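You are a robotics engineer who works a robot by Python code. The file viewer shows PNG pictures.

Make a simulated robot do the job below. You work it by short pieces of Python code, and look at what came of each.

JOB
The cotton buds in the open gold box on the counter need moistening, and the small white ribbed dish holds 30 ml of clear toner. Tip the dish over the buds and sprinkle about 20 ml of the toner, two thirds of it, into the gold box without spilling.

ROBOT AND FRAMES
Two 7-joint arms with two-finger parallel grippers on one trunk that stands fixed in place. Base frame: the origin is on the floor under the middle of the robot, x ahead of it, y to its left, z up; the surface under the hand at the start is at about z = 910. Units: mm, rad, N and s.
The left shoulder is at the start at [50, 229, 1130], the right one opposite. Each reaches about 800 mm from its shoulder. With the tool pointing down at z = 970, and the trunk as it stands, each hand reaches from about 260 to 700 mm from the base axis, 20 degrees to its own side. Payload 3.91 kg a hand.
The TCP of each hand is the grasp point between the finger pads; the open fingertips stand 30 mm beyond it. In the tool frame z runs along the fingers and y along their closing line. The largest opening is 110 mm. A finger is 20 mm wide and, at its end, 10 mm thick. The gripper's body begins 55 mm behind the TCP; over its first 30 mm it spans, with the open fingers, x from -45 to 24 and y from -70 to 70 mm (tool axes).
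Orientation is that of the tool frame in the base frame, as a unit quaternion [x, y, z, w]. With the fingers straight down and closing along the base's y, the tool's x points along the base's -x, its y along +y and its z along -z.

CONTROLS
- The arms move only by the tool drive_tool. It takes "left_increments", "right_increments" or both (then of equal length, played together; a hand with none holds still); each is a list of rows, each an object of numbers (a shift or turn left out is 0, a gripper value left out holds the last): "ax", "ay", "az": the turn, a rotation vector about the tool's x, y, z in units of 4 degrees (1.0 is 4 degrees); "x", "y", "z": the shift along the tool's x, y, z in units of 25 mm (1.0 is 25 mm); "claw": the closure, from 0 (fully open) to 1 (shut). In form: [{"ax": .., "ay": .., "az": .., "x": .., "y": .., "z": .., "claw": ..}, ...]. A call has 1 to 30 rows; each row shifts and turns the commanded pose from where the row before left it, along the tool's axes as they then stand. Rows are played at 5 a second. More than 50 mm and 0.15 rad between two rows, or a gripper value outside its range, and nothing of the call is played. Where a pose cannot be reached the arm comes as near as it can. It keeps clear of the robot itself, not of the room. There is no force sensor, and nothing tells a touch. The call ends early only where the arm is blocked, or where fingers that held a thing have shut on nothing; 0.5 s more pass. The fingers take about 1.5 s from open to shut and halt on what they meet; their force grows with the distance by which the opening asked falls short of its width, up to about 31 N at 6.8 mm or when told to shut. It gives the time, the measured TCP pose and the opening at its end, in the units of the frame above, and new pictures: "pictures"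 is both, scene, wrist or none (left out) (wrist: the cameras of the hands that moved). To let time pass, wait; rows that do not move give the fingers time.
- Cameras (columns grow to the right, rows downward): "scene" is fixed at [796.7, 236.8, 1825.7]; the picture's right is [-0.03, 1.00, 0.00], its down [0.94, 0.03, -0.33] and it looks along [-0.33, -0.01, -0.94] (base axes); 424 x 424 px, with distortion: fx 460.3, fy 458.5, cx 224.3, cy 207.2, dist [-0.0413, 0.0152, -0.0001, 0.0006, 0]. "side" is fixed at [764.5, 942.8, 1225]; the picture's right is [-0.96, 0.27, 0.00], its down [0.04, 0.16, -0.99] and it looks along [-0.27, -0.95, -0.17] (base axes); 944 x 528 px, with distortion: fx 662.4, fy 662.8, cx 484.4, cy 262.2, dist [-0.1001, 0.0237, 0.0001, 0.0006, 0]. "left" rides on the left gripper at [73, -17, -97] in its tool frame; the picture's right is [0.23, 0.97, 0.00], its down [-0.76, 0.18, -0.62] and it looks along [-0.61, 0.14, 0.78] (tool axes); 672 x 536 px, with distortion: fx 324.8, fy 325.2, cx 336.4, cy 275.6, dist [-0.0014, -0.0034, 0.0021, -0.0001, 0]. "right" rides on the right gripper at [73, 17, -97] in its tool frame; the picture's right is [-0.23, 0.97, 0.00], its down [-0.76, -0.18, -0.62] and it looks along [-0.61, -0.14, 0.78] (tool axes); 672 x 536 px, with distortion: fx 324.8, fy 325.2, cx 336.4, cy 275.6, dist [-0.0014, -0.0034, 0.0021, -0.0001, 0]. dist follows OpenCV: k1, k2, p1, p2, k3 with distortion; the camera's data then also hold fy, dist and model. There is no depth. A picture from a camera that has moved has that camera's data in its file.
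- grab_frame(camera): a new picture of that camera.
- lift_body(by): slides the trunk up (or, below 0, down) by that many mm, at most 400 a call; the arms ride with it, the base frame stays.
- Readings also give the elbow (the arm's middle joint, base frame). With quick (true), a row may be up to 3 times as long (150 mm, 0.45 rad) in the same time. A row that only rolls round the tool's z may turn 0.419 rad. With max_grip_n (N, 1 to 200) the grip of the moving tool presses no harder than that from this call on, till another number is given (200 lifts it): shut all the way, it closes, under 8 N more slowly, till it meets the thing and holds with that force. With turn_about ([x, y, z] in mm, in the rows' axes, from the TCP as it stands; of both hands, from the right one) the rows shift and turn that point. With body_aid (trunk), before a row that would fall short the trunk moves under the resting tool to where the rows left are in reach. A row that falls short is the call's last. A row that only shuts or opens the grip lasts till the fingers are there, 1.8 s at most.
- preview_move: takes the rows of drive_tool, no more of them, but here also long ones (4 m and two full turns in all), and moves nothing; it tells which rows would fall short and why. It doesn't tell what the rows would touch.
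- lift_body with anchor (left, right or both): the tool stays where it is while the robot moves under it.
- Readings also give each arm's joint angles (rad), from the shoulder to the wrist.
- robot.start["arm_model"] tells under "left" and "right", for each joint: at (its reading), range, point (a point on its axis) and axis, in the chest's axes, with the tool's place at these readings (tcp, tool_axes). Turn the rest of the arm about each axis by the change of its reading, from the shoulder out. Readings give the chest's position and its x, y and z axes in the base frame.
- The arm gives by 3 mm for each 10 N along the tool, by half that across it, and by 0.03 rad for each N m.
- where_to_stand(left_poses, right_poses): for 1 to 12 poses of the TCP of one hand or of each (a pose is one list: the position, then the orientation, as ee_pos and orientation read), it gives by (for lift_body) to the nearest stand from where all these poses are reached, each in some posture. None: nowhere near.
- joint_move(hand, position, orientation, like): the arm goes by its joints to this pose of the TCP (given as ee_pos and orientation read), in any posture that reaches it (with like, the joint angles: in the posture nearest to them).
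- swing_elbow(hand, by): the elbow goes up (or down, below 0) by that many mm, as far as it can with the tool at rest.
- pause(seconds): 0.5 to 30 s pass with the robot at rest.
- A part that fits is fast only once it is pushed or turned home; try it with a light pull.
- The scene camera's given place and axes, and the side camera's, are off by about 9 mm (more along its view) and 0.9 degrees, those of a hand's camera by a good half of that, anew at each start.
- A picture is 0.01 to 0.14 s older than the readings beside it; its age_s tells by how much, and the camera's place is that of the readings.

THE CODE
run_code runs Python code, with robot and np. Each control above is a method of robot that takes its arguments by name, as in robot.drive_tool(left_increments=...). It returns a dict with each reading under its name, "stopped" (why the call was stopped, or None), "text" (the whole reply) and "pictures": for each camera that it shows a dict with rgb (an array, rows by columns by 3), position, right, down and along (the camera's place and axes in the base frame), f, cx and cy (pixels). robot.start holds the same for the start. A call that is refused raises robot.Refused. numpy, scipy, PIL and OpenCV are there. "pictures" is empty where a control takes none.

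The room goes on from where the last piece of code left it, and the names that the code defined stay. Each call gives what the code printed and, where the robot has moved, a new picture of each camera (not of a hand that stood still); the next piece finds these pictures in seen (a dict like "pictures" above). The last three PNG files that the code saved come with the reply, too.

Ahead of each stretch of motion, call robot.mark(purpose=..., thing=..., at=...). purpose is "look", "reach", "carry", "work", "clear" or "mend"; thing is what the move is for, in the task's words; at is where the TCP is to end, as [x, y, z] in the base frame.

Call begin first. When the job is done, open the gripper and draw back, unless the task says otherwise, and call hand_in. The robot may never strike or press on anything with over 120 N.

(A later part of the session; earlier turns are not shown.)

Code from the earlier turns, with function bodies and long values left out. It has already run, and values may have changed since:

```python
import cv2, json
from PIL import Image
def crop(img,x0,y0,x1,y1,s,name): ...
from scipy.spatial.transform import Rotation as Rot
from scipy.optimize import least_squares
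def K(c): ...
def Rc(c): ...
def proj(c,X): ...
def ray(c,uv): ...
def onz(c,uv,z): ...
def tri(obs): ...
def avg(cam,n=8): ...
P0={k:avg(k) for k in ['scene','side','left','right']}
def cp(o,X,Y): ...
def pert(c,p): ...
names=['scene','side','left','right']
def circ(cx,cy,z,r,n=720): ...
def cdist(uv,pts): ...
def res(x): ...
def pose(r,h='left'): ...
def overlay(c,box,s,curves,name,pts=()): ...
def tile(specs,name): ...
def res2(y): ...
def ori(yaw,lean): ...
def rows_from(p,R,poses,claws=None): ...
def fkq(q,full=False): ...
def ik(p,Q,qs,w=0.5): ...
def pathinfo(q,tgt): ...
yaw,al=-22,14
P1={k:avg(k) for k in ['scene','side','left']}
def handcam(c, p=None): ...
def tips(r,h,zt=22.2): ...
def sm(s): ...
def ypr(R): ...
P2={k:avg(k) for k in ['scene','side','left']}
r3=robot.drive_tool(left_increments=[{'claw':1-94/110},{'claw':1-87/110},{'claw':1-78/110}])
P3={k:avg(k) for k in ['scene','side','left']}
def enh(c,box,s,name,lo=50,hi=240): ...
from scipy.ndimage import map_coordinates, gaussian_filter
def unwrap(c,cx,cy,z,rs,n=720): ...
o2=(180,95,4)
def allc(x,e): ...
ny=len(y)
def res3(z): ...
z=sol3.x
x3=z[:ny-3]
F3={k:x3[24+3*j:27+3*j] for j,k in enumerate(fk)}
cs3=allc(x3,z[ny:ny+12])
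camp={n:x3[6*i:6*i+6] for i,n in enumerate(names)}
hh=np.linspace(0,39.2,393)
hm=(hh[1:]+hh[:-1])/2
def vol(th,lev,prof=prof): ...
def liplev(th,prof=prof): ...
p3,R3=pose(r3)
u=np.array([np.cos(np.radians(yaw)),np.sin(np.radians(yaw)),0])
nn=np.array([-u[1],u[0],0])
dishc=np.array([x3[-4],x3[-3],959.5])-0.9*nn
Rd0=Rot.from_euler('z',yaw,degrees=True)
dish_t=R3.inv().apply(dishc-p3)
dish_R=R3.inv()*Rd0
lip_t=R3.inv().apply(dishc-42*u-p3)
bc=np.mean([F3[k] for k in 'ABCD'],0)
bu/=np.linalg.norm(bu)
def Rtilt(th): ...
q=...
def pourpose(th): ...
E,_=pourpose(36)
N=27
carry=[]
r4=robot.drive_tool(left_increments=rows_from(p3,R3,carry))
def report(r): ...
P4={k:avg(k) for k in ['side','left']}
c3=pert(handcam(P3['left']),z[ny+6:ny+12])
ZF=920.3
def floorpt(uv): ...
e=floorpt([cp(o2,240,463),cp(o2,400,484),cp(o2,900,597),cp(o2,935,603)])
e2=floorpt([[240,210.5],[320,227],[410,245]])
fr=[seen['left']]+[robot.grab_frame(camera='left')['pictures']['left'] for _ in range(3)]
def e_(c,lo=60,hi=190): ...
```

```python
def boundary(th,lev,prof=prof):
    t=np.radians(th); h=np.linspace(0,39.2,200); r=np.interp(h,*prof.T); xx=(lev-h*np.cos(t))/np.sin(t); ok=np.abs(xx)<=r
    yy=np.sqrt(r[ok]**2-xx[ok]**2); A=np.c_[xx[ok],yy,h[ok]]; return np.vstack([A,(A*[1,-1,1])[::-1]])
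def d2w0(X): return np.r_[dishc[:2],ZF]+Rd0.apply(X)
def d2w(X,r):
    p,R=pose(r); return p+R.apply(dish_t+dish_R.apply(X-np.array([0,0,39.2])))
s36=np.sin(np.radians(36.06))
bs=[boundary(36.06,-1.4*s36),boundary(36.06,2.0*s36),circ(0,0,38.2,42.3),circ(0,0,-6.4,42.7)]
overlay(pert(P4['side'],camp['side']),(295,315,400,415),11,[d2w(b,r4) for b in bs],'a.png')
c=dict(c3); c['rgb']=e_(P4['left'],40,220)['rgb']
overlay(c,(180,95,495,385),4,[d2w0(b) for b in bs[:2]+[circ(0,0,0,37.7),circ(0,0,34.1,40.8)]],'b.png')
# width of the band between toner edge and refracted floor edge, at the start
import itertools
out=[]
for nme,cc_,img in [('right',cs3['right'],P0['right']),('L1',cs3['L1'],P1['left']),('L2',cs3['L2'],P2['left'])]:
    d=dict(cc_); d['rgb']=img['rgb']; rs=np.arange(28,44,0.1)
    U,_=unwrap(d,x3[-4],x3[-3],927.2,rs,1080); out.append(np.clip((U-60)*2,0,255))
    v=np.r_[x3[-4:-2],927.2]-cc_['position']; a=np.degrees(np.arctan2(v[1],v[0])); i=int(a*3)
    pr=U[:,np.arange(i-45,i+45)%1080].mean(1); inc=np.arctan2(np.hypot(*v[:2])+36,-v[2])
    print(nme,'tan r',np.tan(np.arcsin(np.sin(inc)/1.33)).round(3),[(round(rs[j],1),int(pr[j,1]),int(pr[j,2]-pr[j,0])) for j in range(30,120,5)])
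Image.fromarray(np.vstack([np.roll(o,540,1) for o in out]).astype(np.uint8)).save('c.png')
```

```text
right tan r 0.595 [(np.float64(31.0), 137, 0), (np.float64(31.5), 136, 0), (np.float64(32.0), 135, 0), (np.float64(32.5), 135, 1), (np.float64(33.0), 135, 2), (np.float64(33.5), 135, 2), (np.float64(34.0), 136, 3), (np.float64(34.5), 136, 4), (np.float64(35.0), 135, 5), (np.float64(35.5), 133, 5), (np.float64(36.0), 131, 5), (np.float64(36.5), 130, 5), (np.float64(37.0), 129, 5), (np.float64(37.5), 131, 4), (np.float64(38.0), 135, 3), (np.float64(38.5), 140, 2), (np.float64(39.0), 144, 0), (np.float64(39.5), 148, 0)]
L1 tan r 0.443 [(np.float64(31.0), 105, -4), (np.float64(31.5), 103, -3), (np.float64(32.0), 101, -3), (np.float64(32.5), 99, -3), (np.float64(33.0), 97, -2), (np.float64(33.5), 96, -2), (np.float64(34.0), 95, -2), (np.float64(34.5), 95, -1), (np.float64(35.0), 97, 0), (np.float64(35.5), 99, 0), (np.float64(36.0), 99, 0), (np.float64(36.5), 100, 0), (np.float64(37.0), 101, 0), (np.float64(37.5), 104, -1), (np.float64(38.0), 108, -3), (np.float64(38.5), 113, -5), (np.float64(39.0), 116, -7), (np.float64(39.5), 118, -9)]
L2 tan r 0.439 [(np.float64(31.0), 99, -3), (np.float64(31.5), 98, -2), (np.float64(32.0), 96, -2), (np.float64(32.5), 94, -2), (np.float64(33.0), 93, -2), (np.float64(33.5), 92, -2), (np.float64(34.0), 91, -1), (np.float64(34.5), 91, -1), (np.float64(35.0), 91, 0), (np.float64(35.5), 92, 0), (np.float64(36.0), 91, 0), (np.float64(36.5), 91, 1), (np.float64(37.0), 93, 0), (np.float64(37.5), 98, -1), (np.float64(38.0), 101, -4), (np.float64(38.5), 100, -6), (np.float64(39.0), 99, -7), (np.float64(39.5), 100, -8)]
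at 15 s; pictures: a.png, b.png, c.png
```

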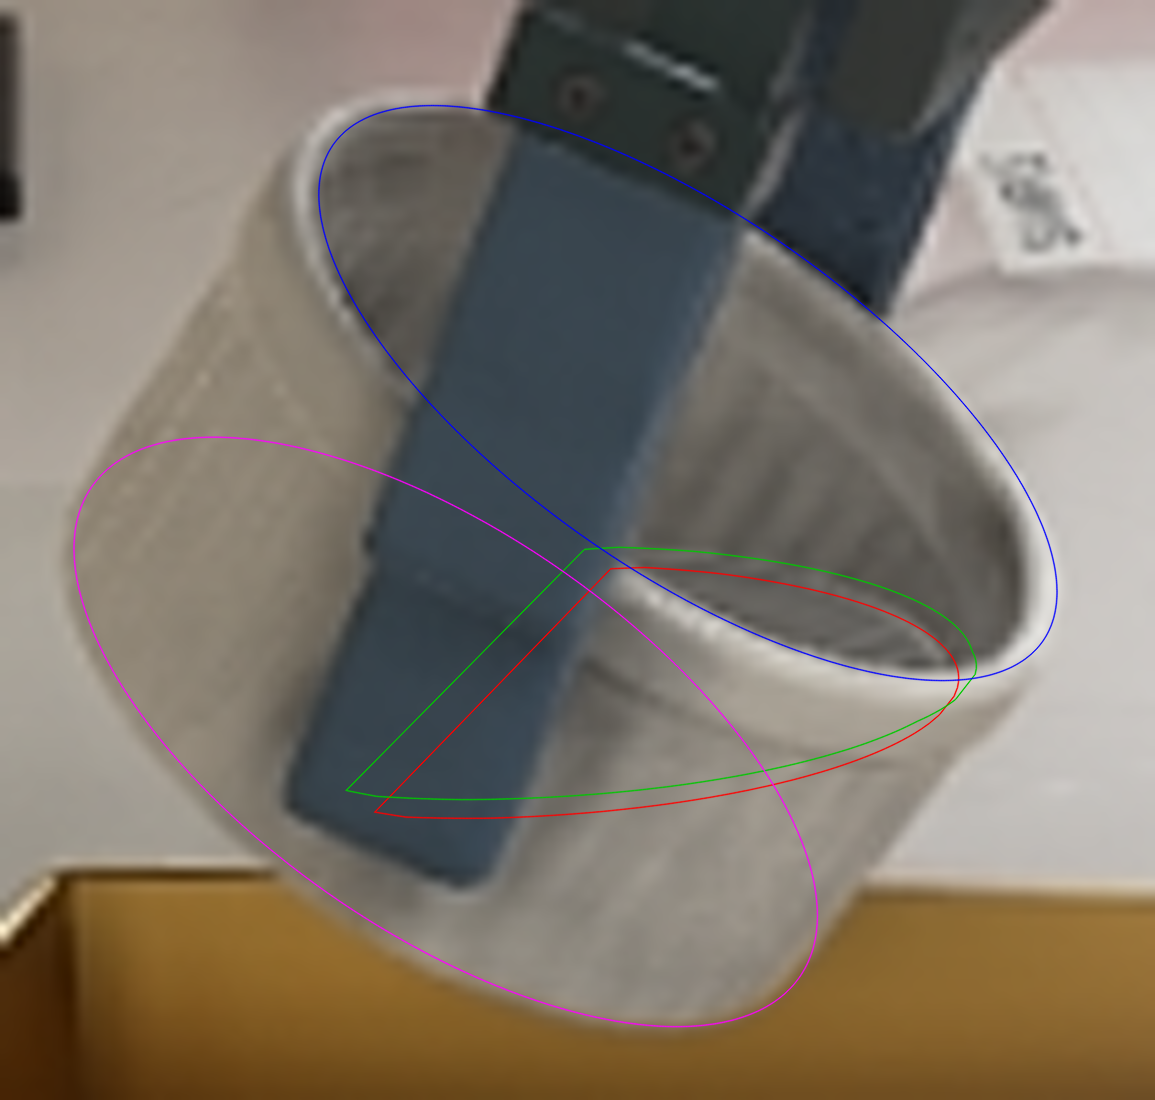

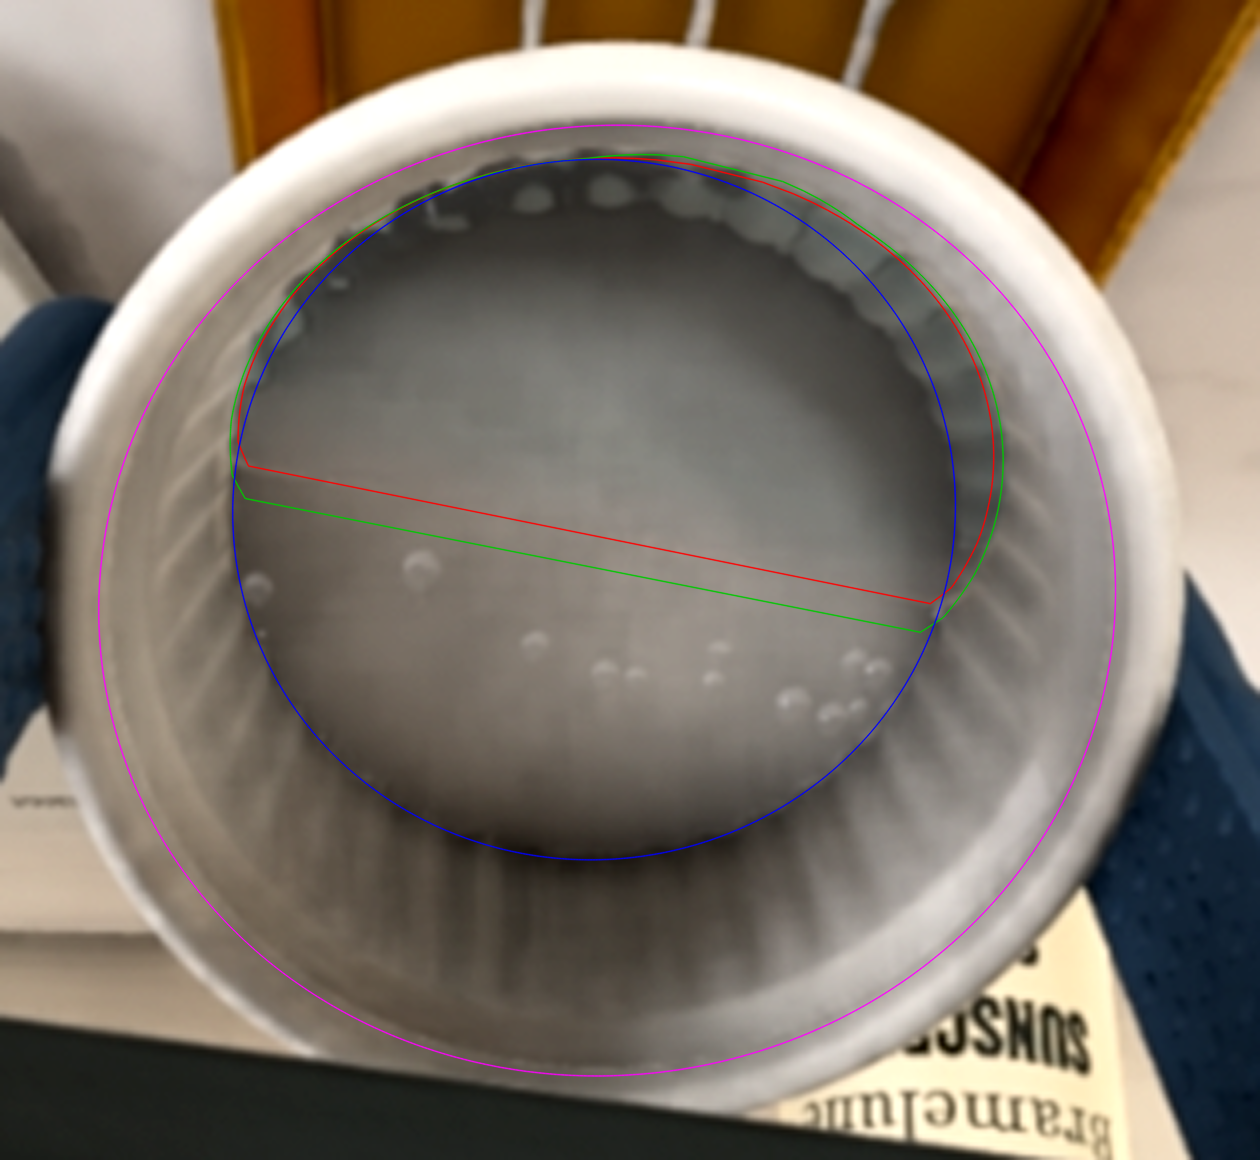

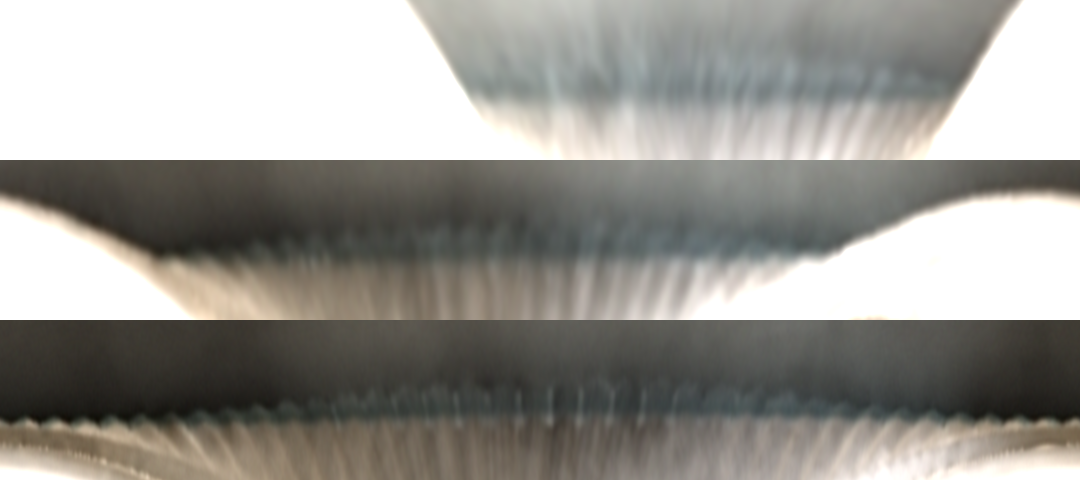

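```python
def tiltto(r,th0,th1,N,hold=0):
    p,R=pose(r); pa,Ra=pourpose(th0); poses=[]
    for i in range(1,N+1):
        s=i/N; w=0.7*s+0.3*sm(s); q,Q=pourpose(th0+(th1-th0)*w); poses.append((q+(p-pa)*(1-s),Q))
    poses+= [poses[-1]]*hold
    return rows_from(p,R,poses)
robot.mark(purpose="work",thing="pour toner from the dish over the cotton buds in the gold box",at=pourpose(65)[0].round(1).tolist())
r5=robot.drive_tool(left_increments=tiltto(r4,36.06,56,22),pictures='both')
report(r5)
fr=[r5['pictures']['left']]; sd=[]
for i in range(3):
    g_=robot.grab_frame(camera='side'); sd.append(g_['pictures']['side'])
    g_=robot.grab_frame(camera='left'); fr.append(g_['pictures']['left']); print(g_.get('t'))
tile([(e_(f,30,220),225,20,220,200,3) for f in fr],'a.png')
crop(sd[0]['rgb'],250,290,470,480,5,'b.png')
```

```text
stopped None t 20.2 tcp [ 740.   223.1 1011.9] gap 87.7 tilt 56.0 lip [711.3 233.8 980.7] [-21.93 -42.4    0.1 ] [1.611, 0.489, -1.564, 0.846, 1.597, -0.874, -0.03]
None
None
None
at 20 s; pictures: scene, left, side, a.png, b.png
```

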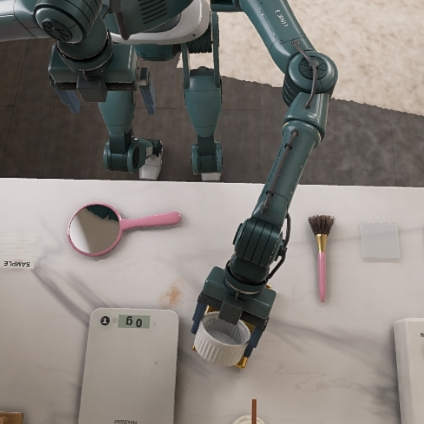

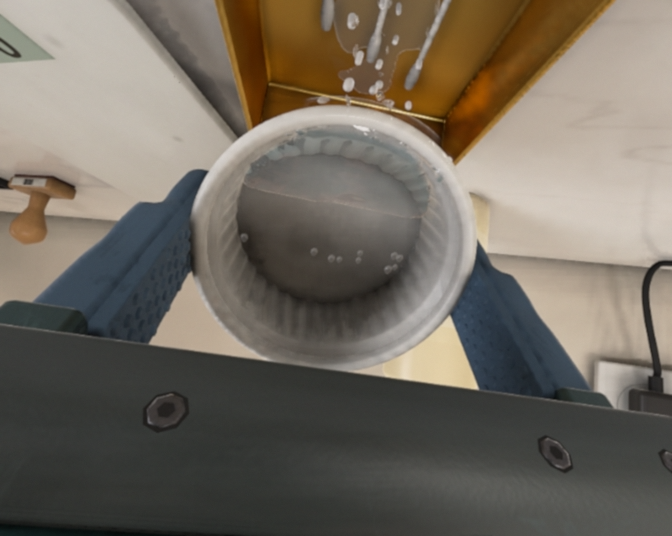

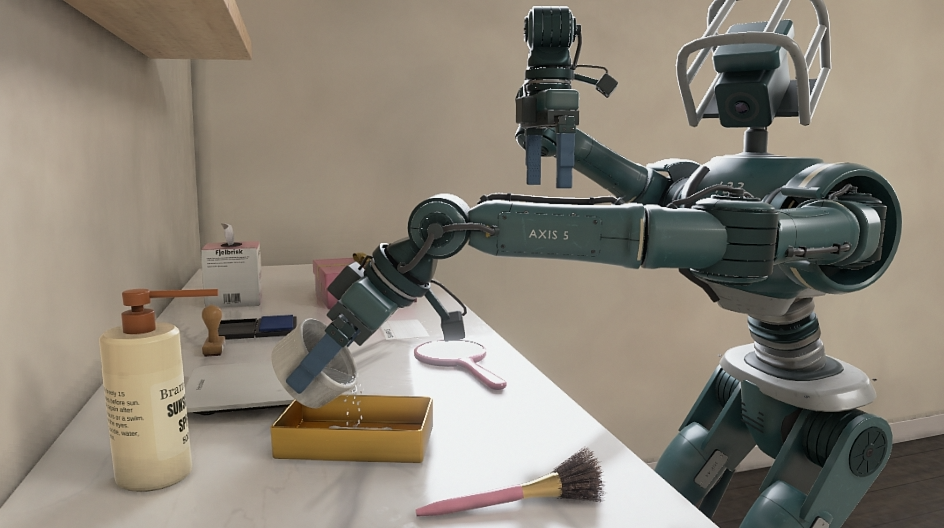

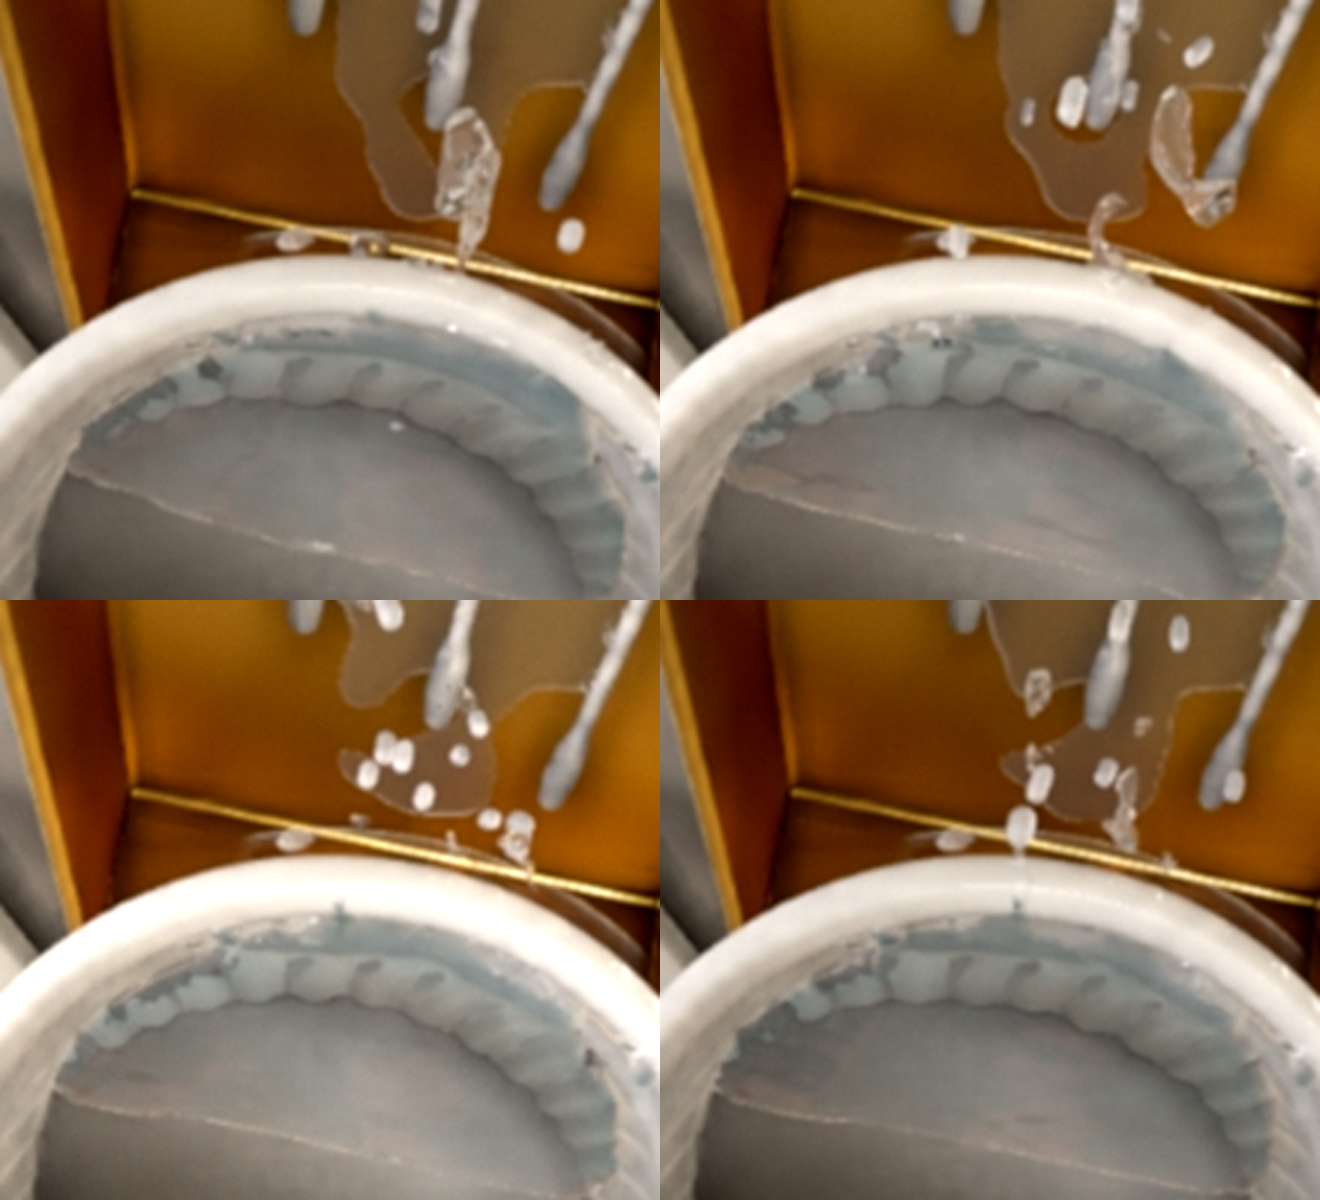

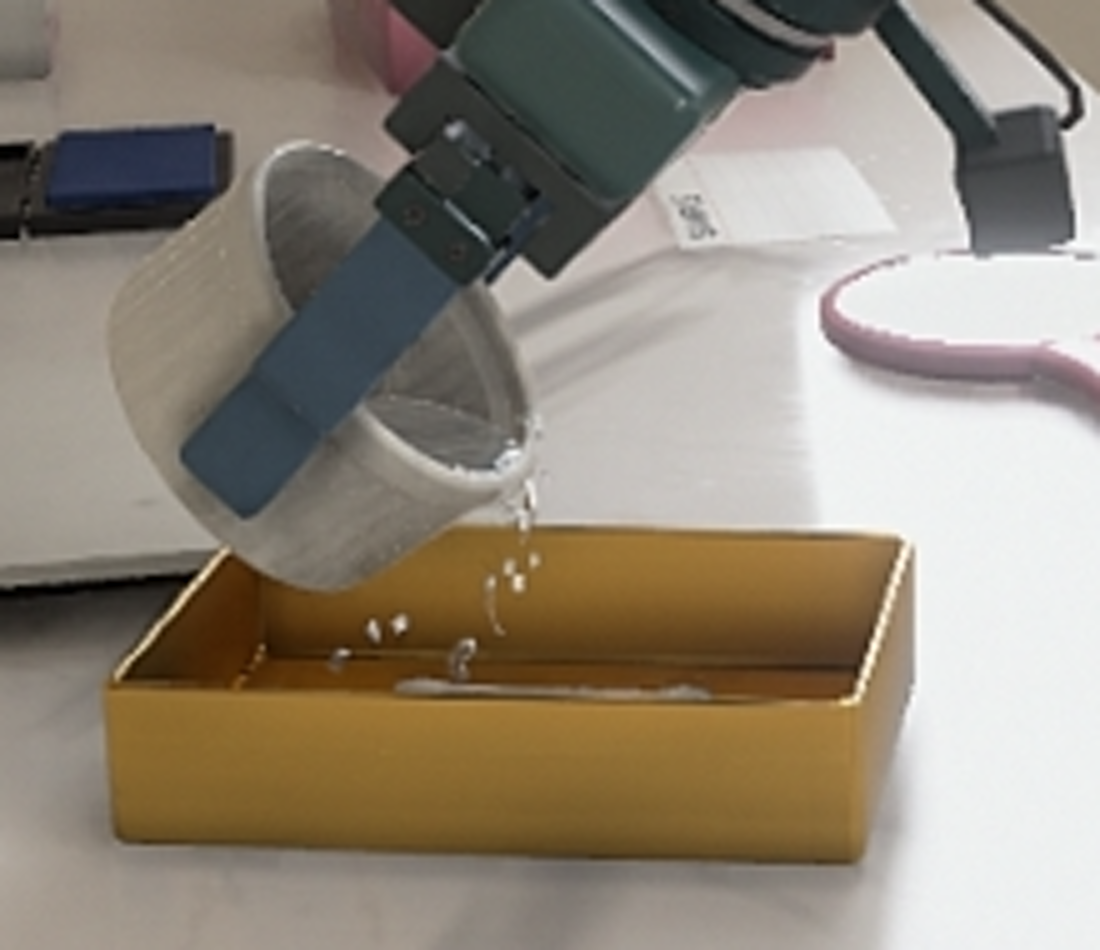

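```python
def rect(c,name=None,s=12):
    xs=np.arange(-42,8,1/s); ys=np.arange(-42,42,1/s)
    X=np.stack(np.meshgrid(xs,ys,indexing='ij'),-1).reshape(-1,2); uv=proj(c3,d2w0(np.c_[X,np.zeros(len(X))]))
    im=cv2.remap(c['rgb'],uv[:,0].reshape(len(xs),-1).astype(np.float32),uv[:,1].reshape(len(xs),-1).astype(np.float32),cv2.INTER_CUBIC)
    return im,xs,ys
def edge(c,lo=-30,hi=5):
    im,xs,ys=rect(c,s=5); g=im.astype(float).mean(2); out=[]
    for y0_ in (-18,-9,0,9,18):
        pr=g[:,np.abs(ys-y0_)<4].mean(1); d=gaussian_filter(pr,1)-gaussian_filter(pr,6); m=(xs>lo)&(xs<hi)
        out.append(round(float(xs[m][d[m].argmax()]),1))
    return out
fr2=[robot.grab_frame(camera='left')['pictures']['left'] for i in range(10)]
sd5=robot.grab_frame(camera='side')['pictures']['side']
for f in fr+[seen['left']]+fr2: print(edge(f))
def ruled(c):
    im,xs,ys=rect(e_(c,40,210)); im=im.copy()
    for v in range(-40,8,5):
        j=int((v+42)*12); cv2.line(im,(0,j),(40,j),(255,0,0),1); cv2.putText(im,str(v),(42,j+4),0,0.45,(255,0,0),1)
    return im
Image.fromarray(np.vstack([ruled(fr[0]),ruled(fr2[-1])])).save('a.png')
Image.fromarray(fr2[-1]['rgb']).save('b.png')
crop(sd5['rgb'],250,290,470,480,5,'c.png')
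s56=np.sin(np.radians(56)); print('lip x',liplev(56)/s56,[(x_,round(vol(56,x_*s56),1)) for x_ in (-12,-13,-14,-15,-16,-17,-18)])
```

```text
[-13.0, -12.2, -12.4, -12.2, -11.6]
[-13.0, -13.0, -12.8, -12.6, -12.4]
[-13.0, -13.0, -12.8, -12.8, -12.6]
[-12.4, -12.8, -13.0, -12.8, -12.8]
[-11.6, -11.6, -13.0, -13.0, -13.0]
[-14.6, -14.6, -14.4, -14.4, -14.2]
[-14.6, -14.6, -14.4, -14.4, -14.2]
[-14.6, -14.6, -14.4, -14.4, -14.2]
[-14.6, -14.6, -14.4, -14.2, -14.4]
[-14.6, -14.6, -14.4, -14.4, -14.4]
[-30.0, -14.6, -14.4, -14.4, -14.2]
[-30.0, -14.6, -14.4, -14.4, -14.4]
[-14.6, -14.6, -14.4, -14.4, -14.4]
[-14.6, -14.6, -14.4, -14.4, -14.2]
[-30.0, -14.6, -14.4, -14.4, -14.4]
lip x -15.359266139776874 [(-12, np.float64(22.9)), (-13, np.float64(20.8)), (-14, np.float64(18.7)), (-15, np.float64(16.8)), (-16, np.float64(15.0)), (-17, np.float64(13.3)), (-18, np.float64(11.7))]
at 23 s; pictures: a.png, b.png, c.png
```

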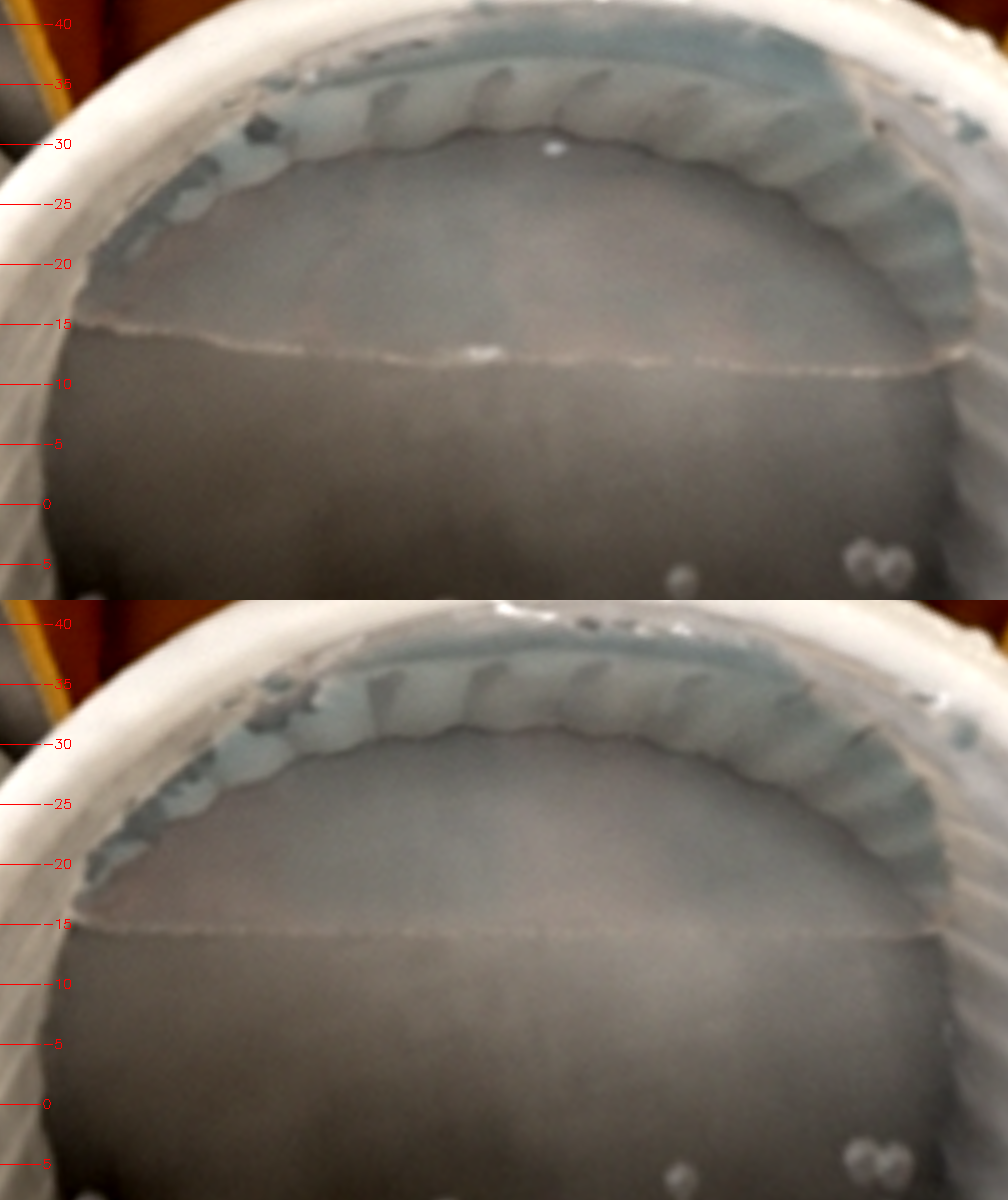

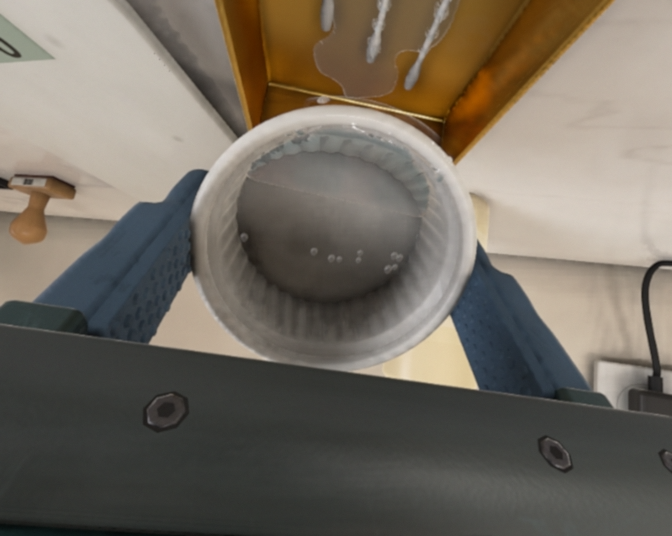

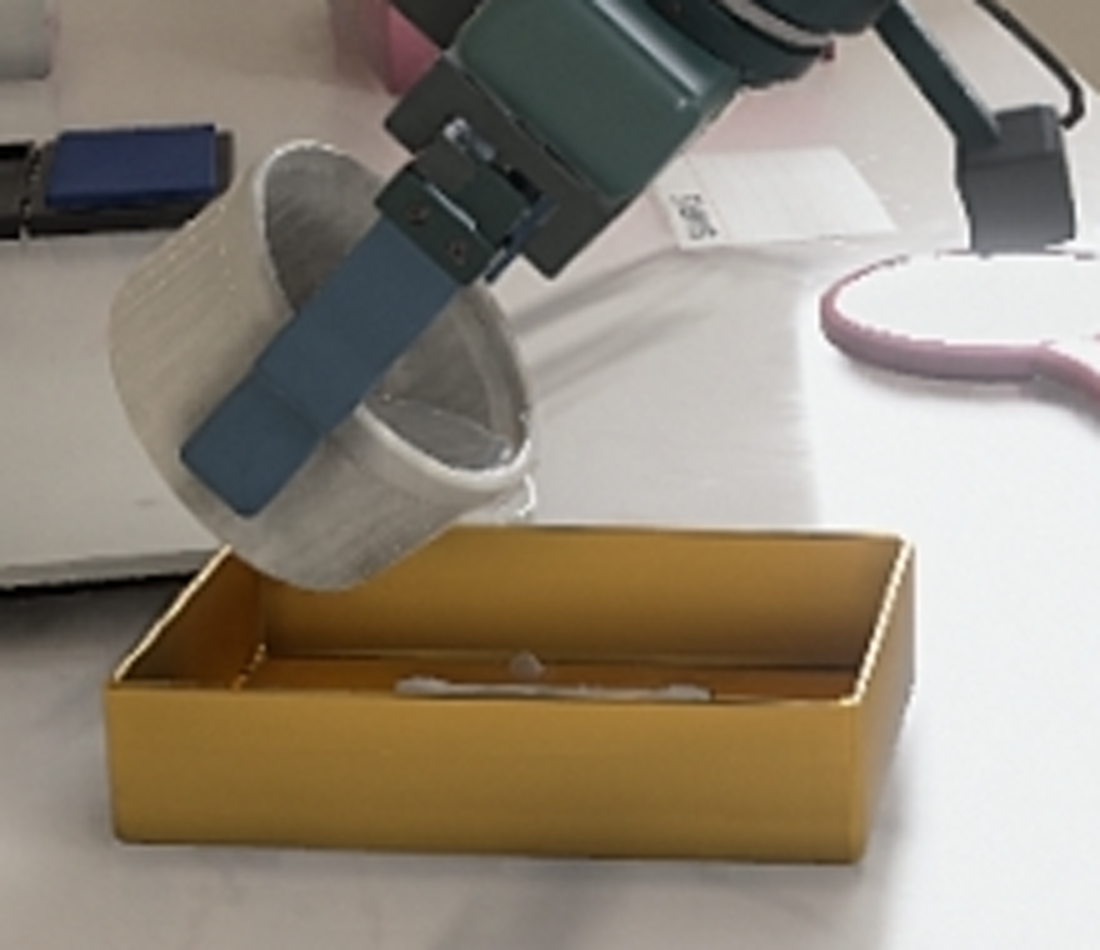

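```python
P5={k:avg(k) for k in ['side','left']}
enh(P5['left'],(180,95,495,385),4,'a.png',20,240)
def hp(c):
    g=c['rgb'].astype(np.float32).mean(2); return gaussian_filter(g,0.7)-gaussian_filter(g,4)
def shift(a,b,box,m=10):
    x0,y0,x1,y1=box; s=6
    A=cv2.resize(hp(a)[y0:y1,x0:x1],None,fx=s,fy=s,interpolation=cv2.INTER_CUBIC); B=cv2.resize(hp(b)[y0-m:y1+m,x0-m:x1+m],None,fx=s,fy=s,interpolation=cv2.INTER_CUBIC)
    r=cv2.matchTemplate(B,A,cv2.TM_CCOEFF_NORMED); j,i=np.unravel_index(r.argmax(),r.shape); return round(i/s-m,2),round(j/s-m,2),round(float(r.max()),2)
for nme,c in [('r5',fr[0]),('late',fr2[-1]),('now',P5['left'])]:
    print(nme,shift(P4['left'],c,(305,248,368,272)),shift(P4['left'],c,(384,255,403,277)),edge(c,-25))
print(floorpt([[335,262],[335.5,258]]))
tile([(e_(c,30,230),230,280,200,100,4) for c in (P3['left'],P4['left'],fr[0],P5['left'])],'b.png')
bs=[boundary(56,-14.4*s56),boundary(56,-12.5*s56),circ(0,0,38.2,42.3),circ(0,0,-6.4,42.7)]
overlay(pert(P5['side'],camp['side']),(265,312,370,412),11,[d2w(b,r5) for b in bs],'c.png')
```

```text
r5 (np.float64(0.17), np.float64(-4.67), 0.88) (np.float64(0.17), np.float64(-4.83), 0.9) [-13.0, -12.2, -12.4, -12.2, -11.6]
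late (np.float64(0.33), np.float64(-5.0), 0.87) (np.float64(0.17), np.float64(-5.17), 0.9) [-14.6, -14.6, -14.4, -14.4, -14.4]
now (np.float64(0.33), np.float64(-5.0), 0.87) (np.float64(0.17), np.float64(-5.17), 0.9) [-14.6, -14.6, -14.4, -14.4, -14.4]
[[12.85346395  5.26015531  0.        ]
 [10.97051968  5.05712991  0.        ]]
at 23 s; pictures: a.png, b.png, c.png
```

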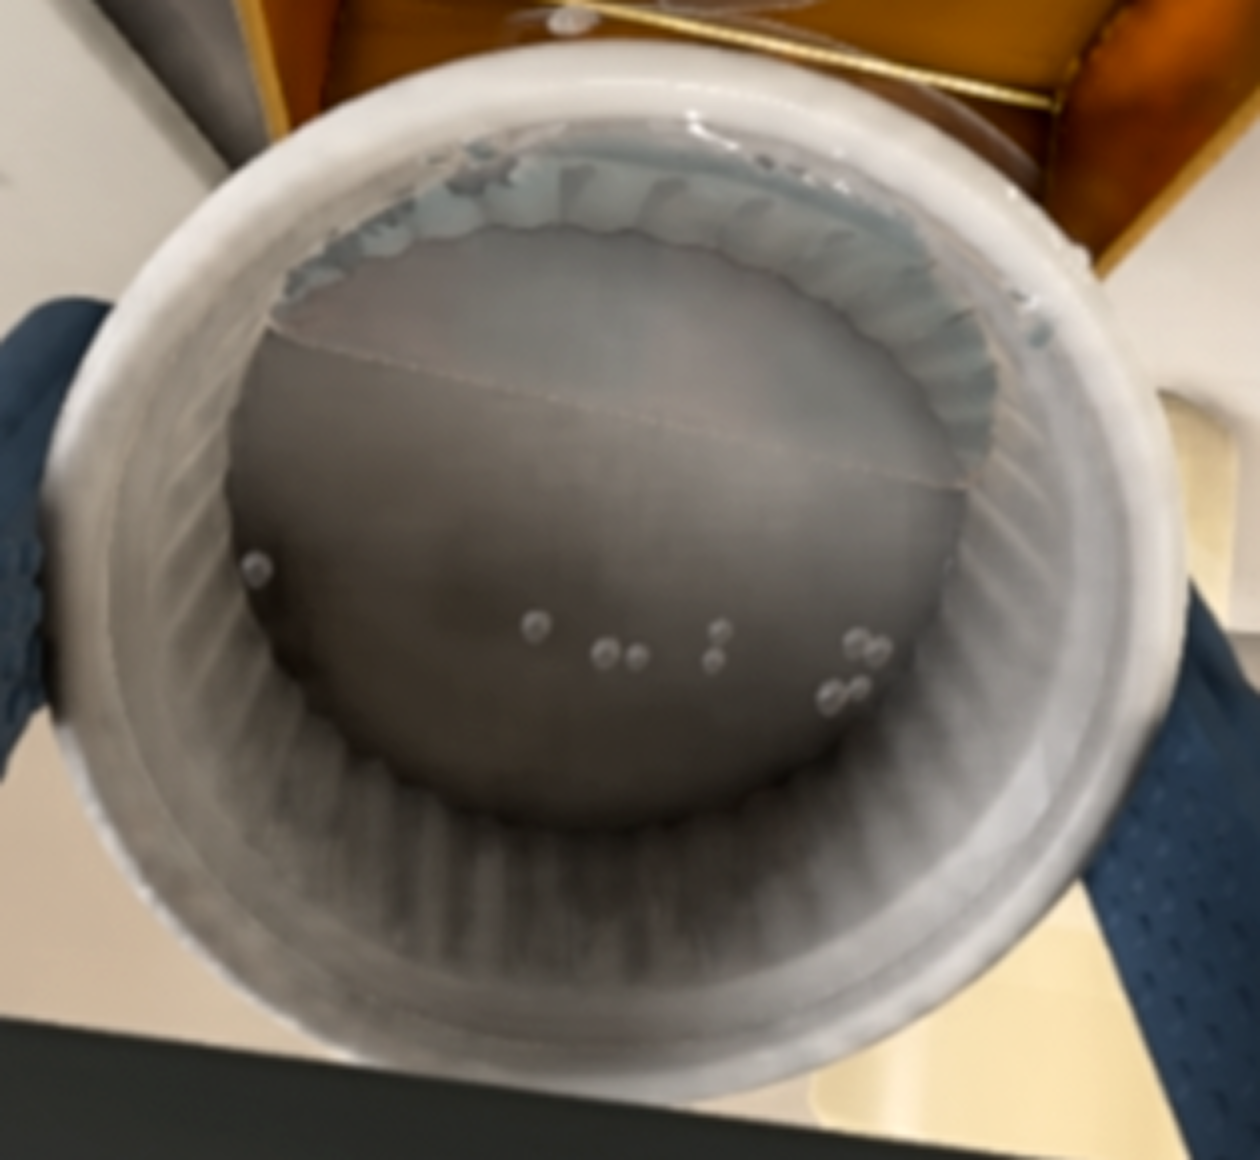

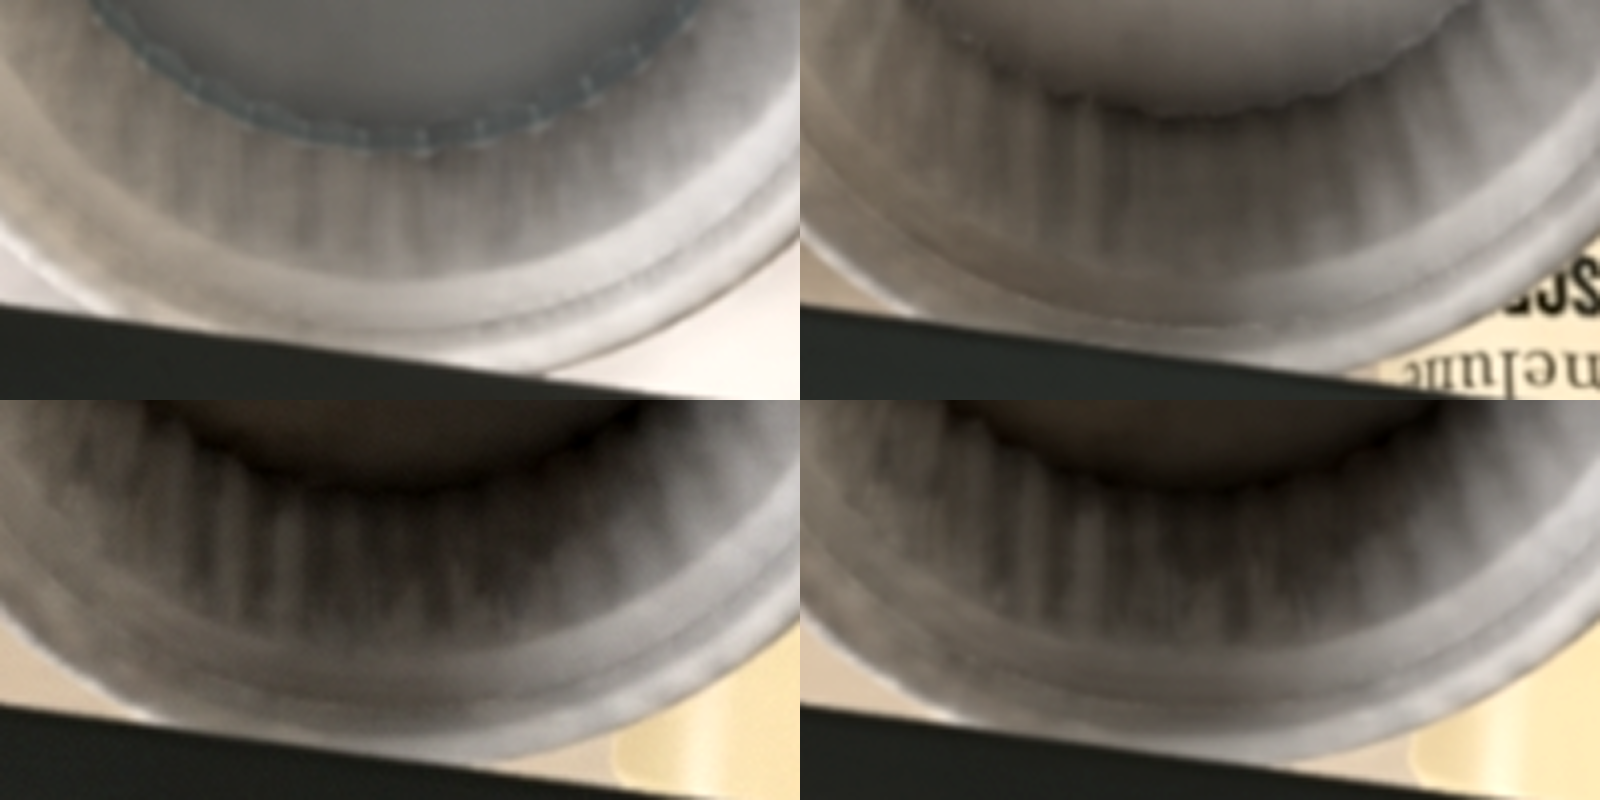

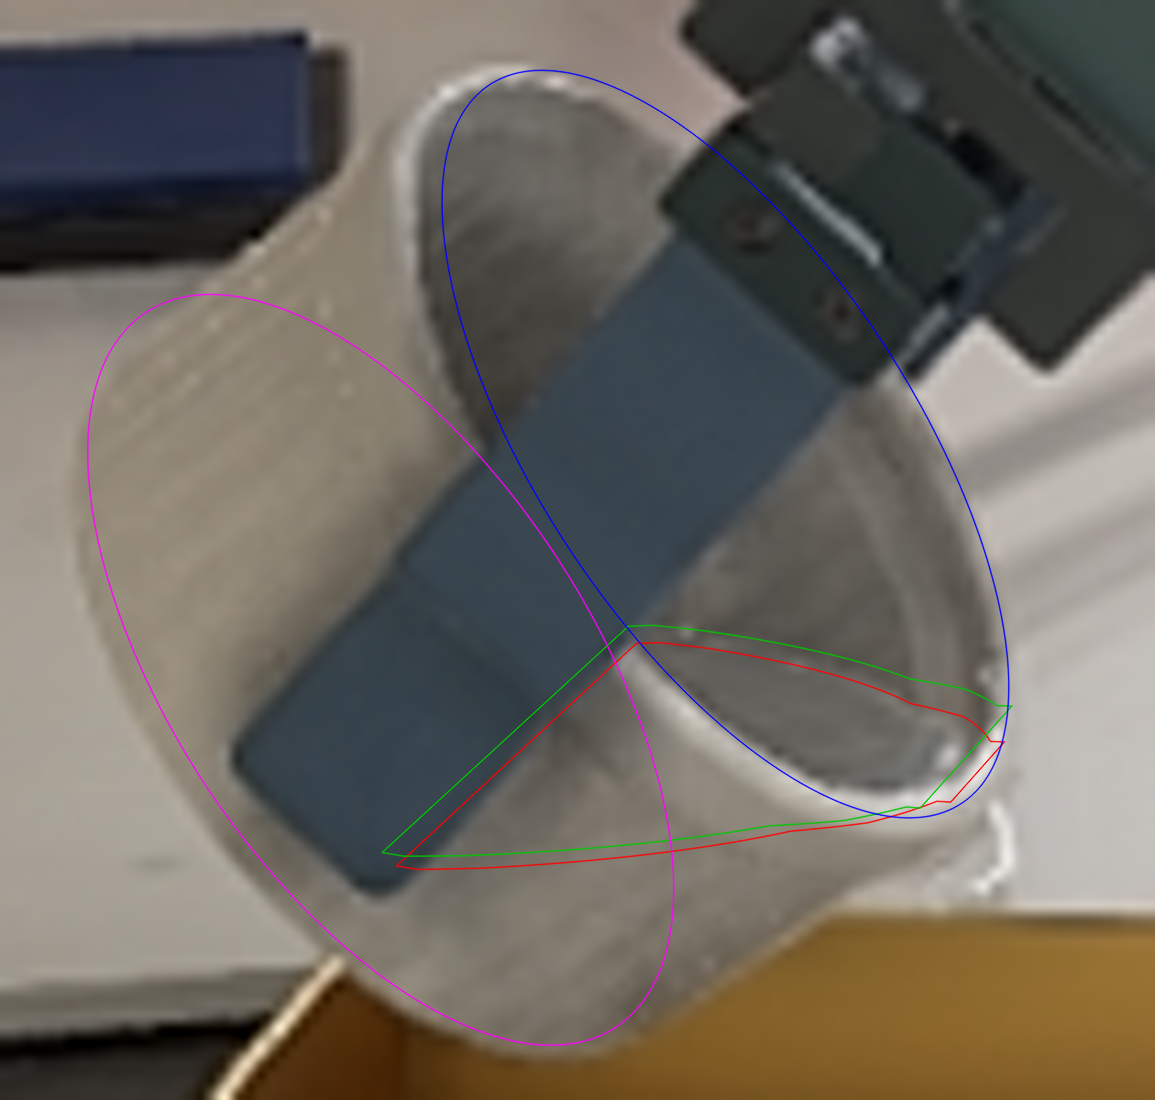

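```python
def slipT(X,sl):
    # sl: turn back toward upright (deg) about the rim band's centre, then shifts along dish x and z
    pv=np.array([0,0,35.]); return Rot.from_euler('y',sl[0],degrees=True).apply(X-pv)+pv+[sl[1],0,sl[2]]
CC={'outer':(957.2-ZF,44.85),'ledge':(954.43-ZF,40.78),'ribtop':(948.86-ZF,38.0),'floor':(0,37.9)}
obs={'P3':{'outer':[(630,43),(800,72),(950,155),(1080,300),(1185,580),(1100,860),(960,1010),(820,1092),(125,880),(50,500),(180,250),(380,100)],
           'ledge':[(620,121),(420,160),(210,310),(110,560),(480,1062),(620,1076),(780,1047),(930,968),(1060,820)],
           'ribtop':[(430,985),(620,1020),(790,980),(930,885)]},
'P4':{'outer':[(630,41),(800,69),(950,140),(1080,265),(1183,570),(1100,855),(960,1008),(820,1090),(150,920),(50,490),(240,180),(380,92)],
           'ledge':[(620,119),(420,158),(480,1060),(620,1071),(780,1040),(930,960),(1110,660)],
           'ribtop':[(790,972),(930,878)],'floor':[(600,858),(820,785),(330,745),(730,832)]},
'P5':{'outer':[(630,41),(800,69),(950,142),(1188,560),(1100,850),(960,997),(820,1076),(700,1103),(300,1030),(145,897),(48,490),(240,172),(380,90)],
           'ledge':[(108,600),(200,870),(330,980),(480,1037),(620,1046),(780,1017),(930,938),(1060,790)],
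           'ribtop':[(430,955),(620,988),(790,948),(930,860)],'floor':[(600,830),(820,762),(400,775),(730,808)]}}
def fitslip(o):
    def f(sl): return np.r_[np.concatenate([cdist(proj(c3,d2w0(slipT(circ(0,0,*CC[k]),sl))),[cp(o2,*p) for p in v]) for k,v in o.items()]),sl[1]/1.0,sl[2]/1.0]
    s=least_squares(f,[0,0,0.]); return s.x,np.sqrt(np.mean(s.fun**2))
SL={k:fitslip(o) for k,o in obs.items()}; print(SL)
camd=Rd0.inv().apply(c3['position']-np.r_[dishc[:2],ZF]); print(camd)
def truex(xe,sl):
    inv=lambda X: Rot.from_euler('y',-sl[0],degrees=True).apply(X-[sl[1],0,sl[2]]-[0,0,35.])+[0,0,35.]
    a=inv(camd); b=inv(np.array([xe,0,0.])); return (a+(b-a)*(a[2]/(a[2]-b[2])))[0]
cyl=lambda R: np.array([[0,R],[39.2,R]])
def vols(th,xe,sl):
    t=th-sl[0]; xx=truex(xe,sl); s_,c_=np.sin(np.radians(t)),np.cos(np.radians(t))
    return dict(tilt=round(t,1),x=round(xx,1),raw=round(vol(t,xx*s_),1),flooroff=round(vol(t,xx*s_+2.4*c_),1),wide=round(vol(t,xx*s_-0.3*c_,cyl(41)),1),head=round(xx*s_-liplev(t),1))
print(vols(36.06,-1.4,SL['P4'][0])); print(vols(56,-14.45,SL['P5'][0]))
for k in SL: print(k,proj(c3,d2w0(slipT(np.array([[13,5,0.]]),SL[k][0]))))
```

```text
{'P3': (array([-1.88645178, -0.37947685, -0.36210171]), np.float64(1.3057756369302)), 'P4': (array([-0.40664053, -0.6809418 ,  0.07208965]), np.float64(0.7542966423048305)), 'P5': (array([ 2.77920049, -0.86859018, -0.372186  ]), np.float64(0.963308150786787))}
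[-39.15627527 -14.53876952 131.0671538 ]
{'tilt': np.float64(36.5), 'x': np.float64(-1.0), 'raw': np.float64(25.4), 'flooroff': np.float64(31.1), 'wide': np.float64(31.3), 'head': np.float64(-7.3)}
{'tilt': np.float64(53.2), 'x': np.float64(-11.9), 'raw': np.float64(20.4), 'flooroff': np.float64(24.2), 'wide': np.float64(26.5), 'head': np.float64(0.4)}
P3 [[333.97415957 263.84411861]]
P4 [[334.58617562 261.43890533]]
P5 [[335.51667219 255.99775984]]
at 23 s; pictures: none, as the robot has not moved
```

```python
def lippose(th,lip): Q=Rtilt(th); return lip-Q.apply(lip_t),Q
def tiltlip(r,th0,th1,dlip,N,hold=0,claw=None):
    p,R=pose(r); l0=p+R.apply(lip_t); poses=[]
    for i in range(1,N+1):
        s=i/N; w=0.7*s+0.3*sm(s); poses.append(lippose(th0+(th1-th0)*w,l0+np.array(dlip)*sm(s)))
    poses+=[poses[-1]]*hold
    return rows_from(p,R,poses,[claw]*len(poses)),poses[-1][0]
rows,end=tiltlip(r5,56,66,-8*nn+[0,0,-5],14,claw=1.0)
robot.mark(purpose="work",thing="pour toner from the dish over the cotton buds in the gold box",at=end.round(1).tolist())
r6=robot.drive_tool(left_increments=rows,pictures='wrist'); report(r6)
print(shift(P5['left'],r6['pictures']['left'],(305,244,368,268),25),edge(r6['pictures']['left'],-28))
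```

```text
stopped None t 25.7 tcp [ 731.4  219.  1010.3] gap 87.7 tilt 65.87 lip [708.1 227.7 974.3] [-22.3  -52.27   0.67] [1.574, 0.614, -1.578, 1.086, 1.445, -0.661, 0.154]
(np.float64(0.0), np.float64(-1.0), 0.98) [-20.2, -20.6, -21.2, -21.8, -22.0]
at 26 s; pictures: scene, left, side
```

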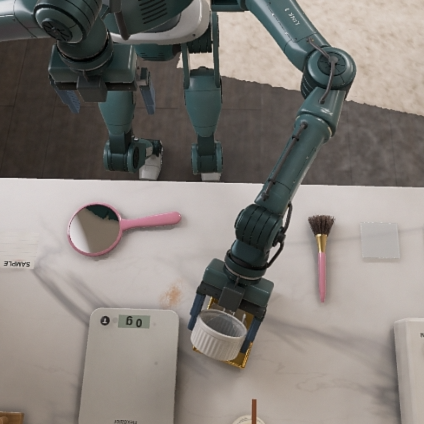

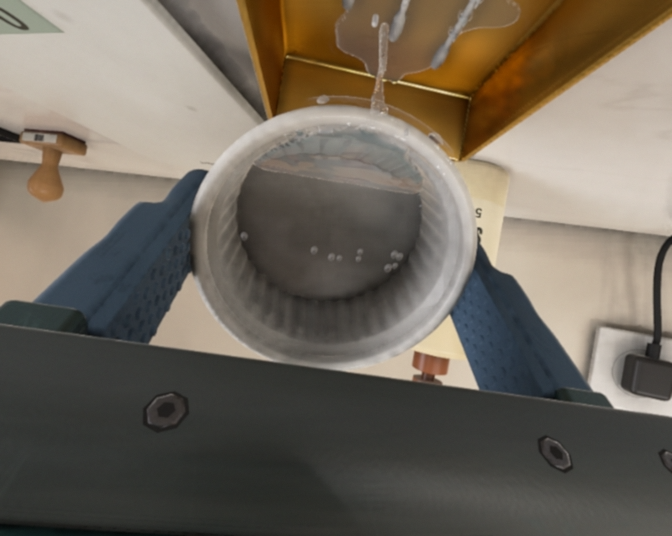

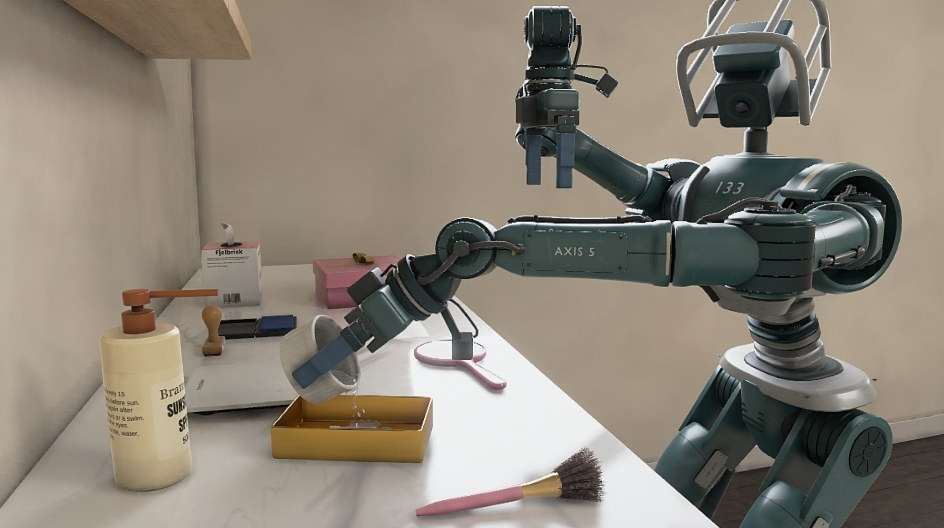

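```python
P6={k:avg(k,5) for k in ['left','side']}
sh=shift(P5['left'],P6['left'],(305,244,368,268),25); ed=edge(P6['left'],-27,-10); print(sh,ed)
def slipnow(sh): return SL['P5'][0]+[-sh[1]*0.62,0,0]
print(vols(36.06-1.1,-1.4,SL['P4'][0])); print(vols(56-1.1,-14.45,SL['P5'][0]))
print(vols(65.87-1.1,np.median(ed),slipnow(sh)))
Image.fromarray(ruled(P6['left'])).save('a.png')
crop(P6['left']['rgb'],200,0,620,300,3,'b.png')
crop(P6['side']['rgb'],250,290,490,480,5,'c.png')
```

```text
(np.float64(0.0), np.float64(-1.17), 0.98) [-22.8, -22.6, -22.6, -22.6, -22.6]
{'tilt': np.float64(35.4), 'x': np.float64(-1.0), 'raw': np.float64(24.4), 'flooroff': np.float64(30.1), 'wide': np.float64(30.0), 'head': np.float64(-8.3)}
{'tilt': np.float64(52.1), 'x': np.float64(-11.9), 'raw': np.float64(19.5), 'flooroff': np.float64(23.3), 'wide': np.float64(25.5), 'head': np.float64(-0.5)}
{'tilt': np.float64(61.3), 'x': np.float64(-19.7), 'raw': np.float64(11.8), 'flooroff': np.float64(14.2), 'wide': np.float64(17.0), 'head': np.float64(0.4)}
at 28 s; pictures: a.png, b.png, c.png
```

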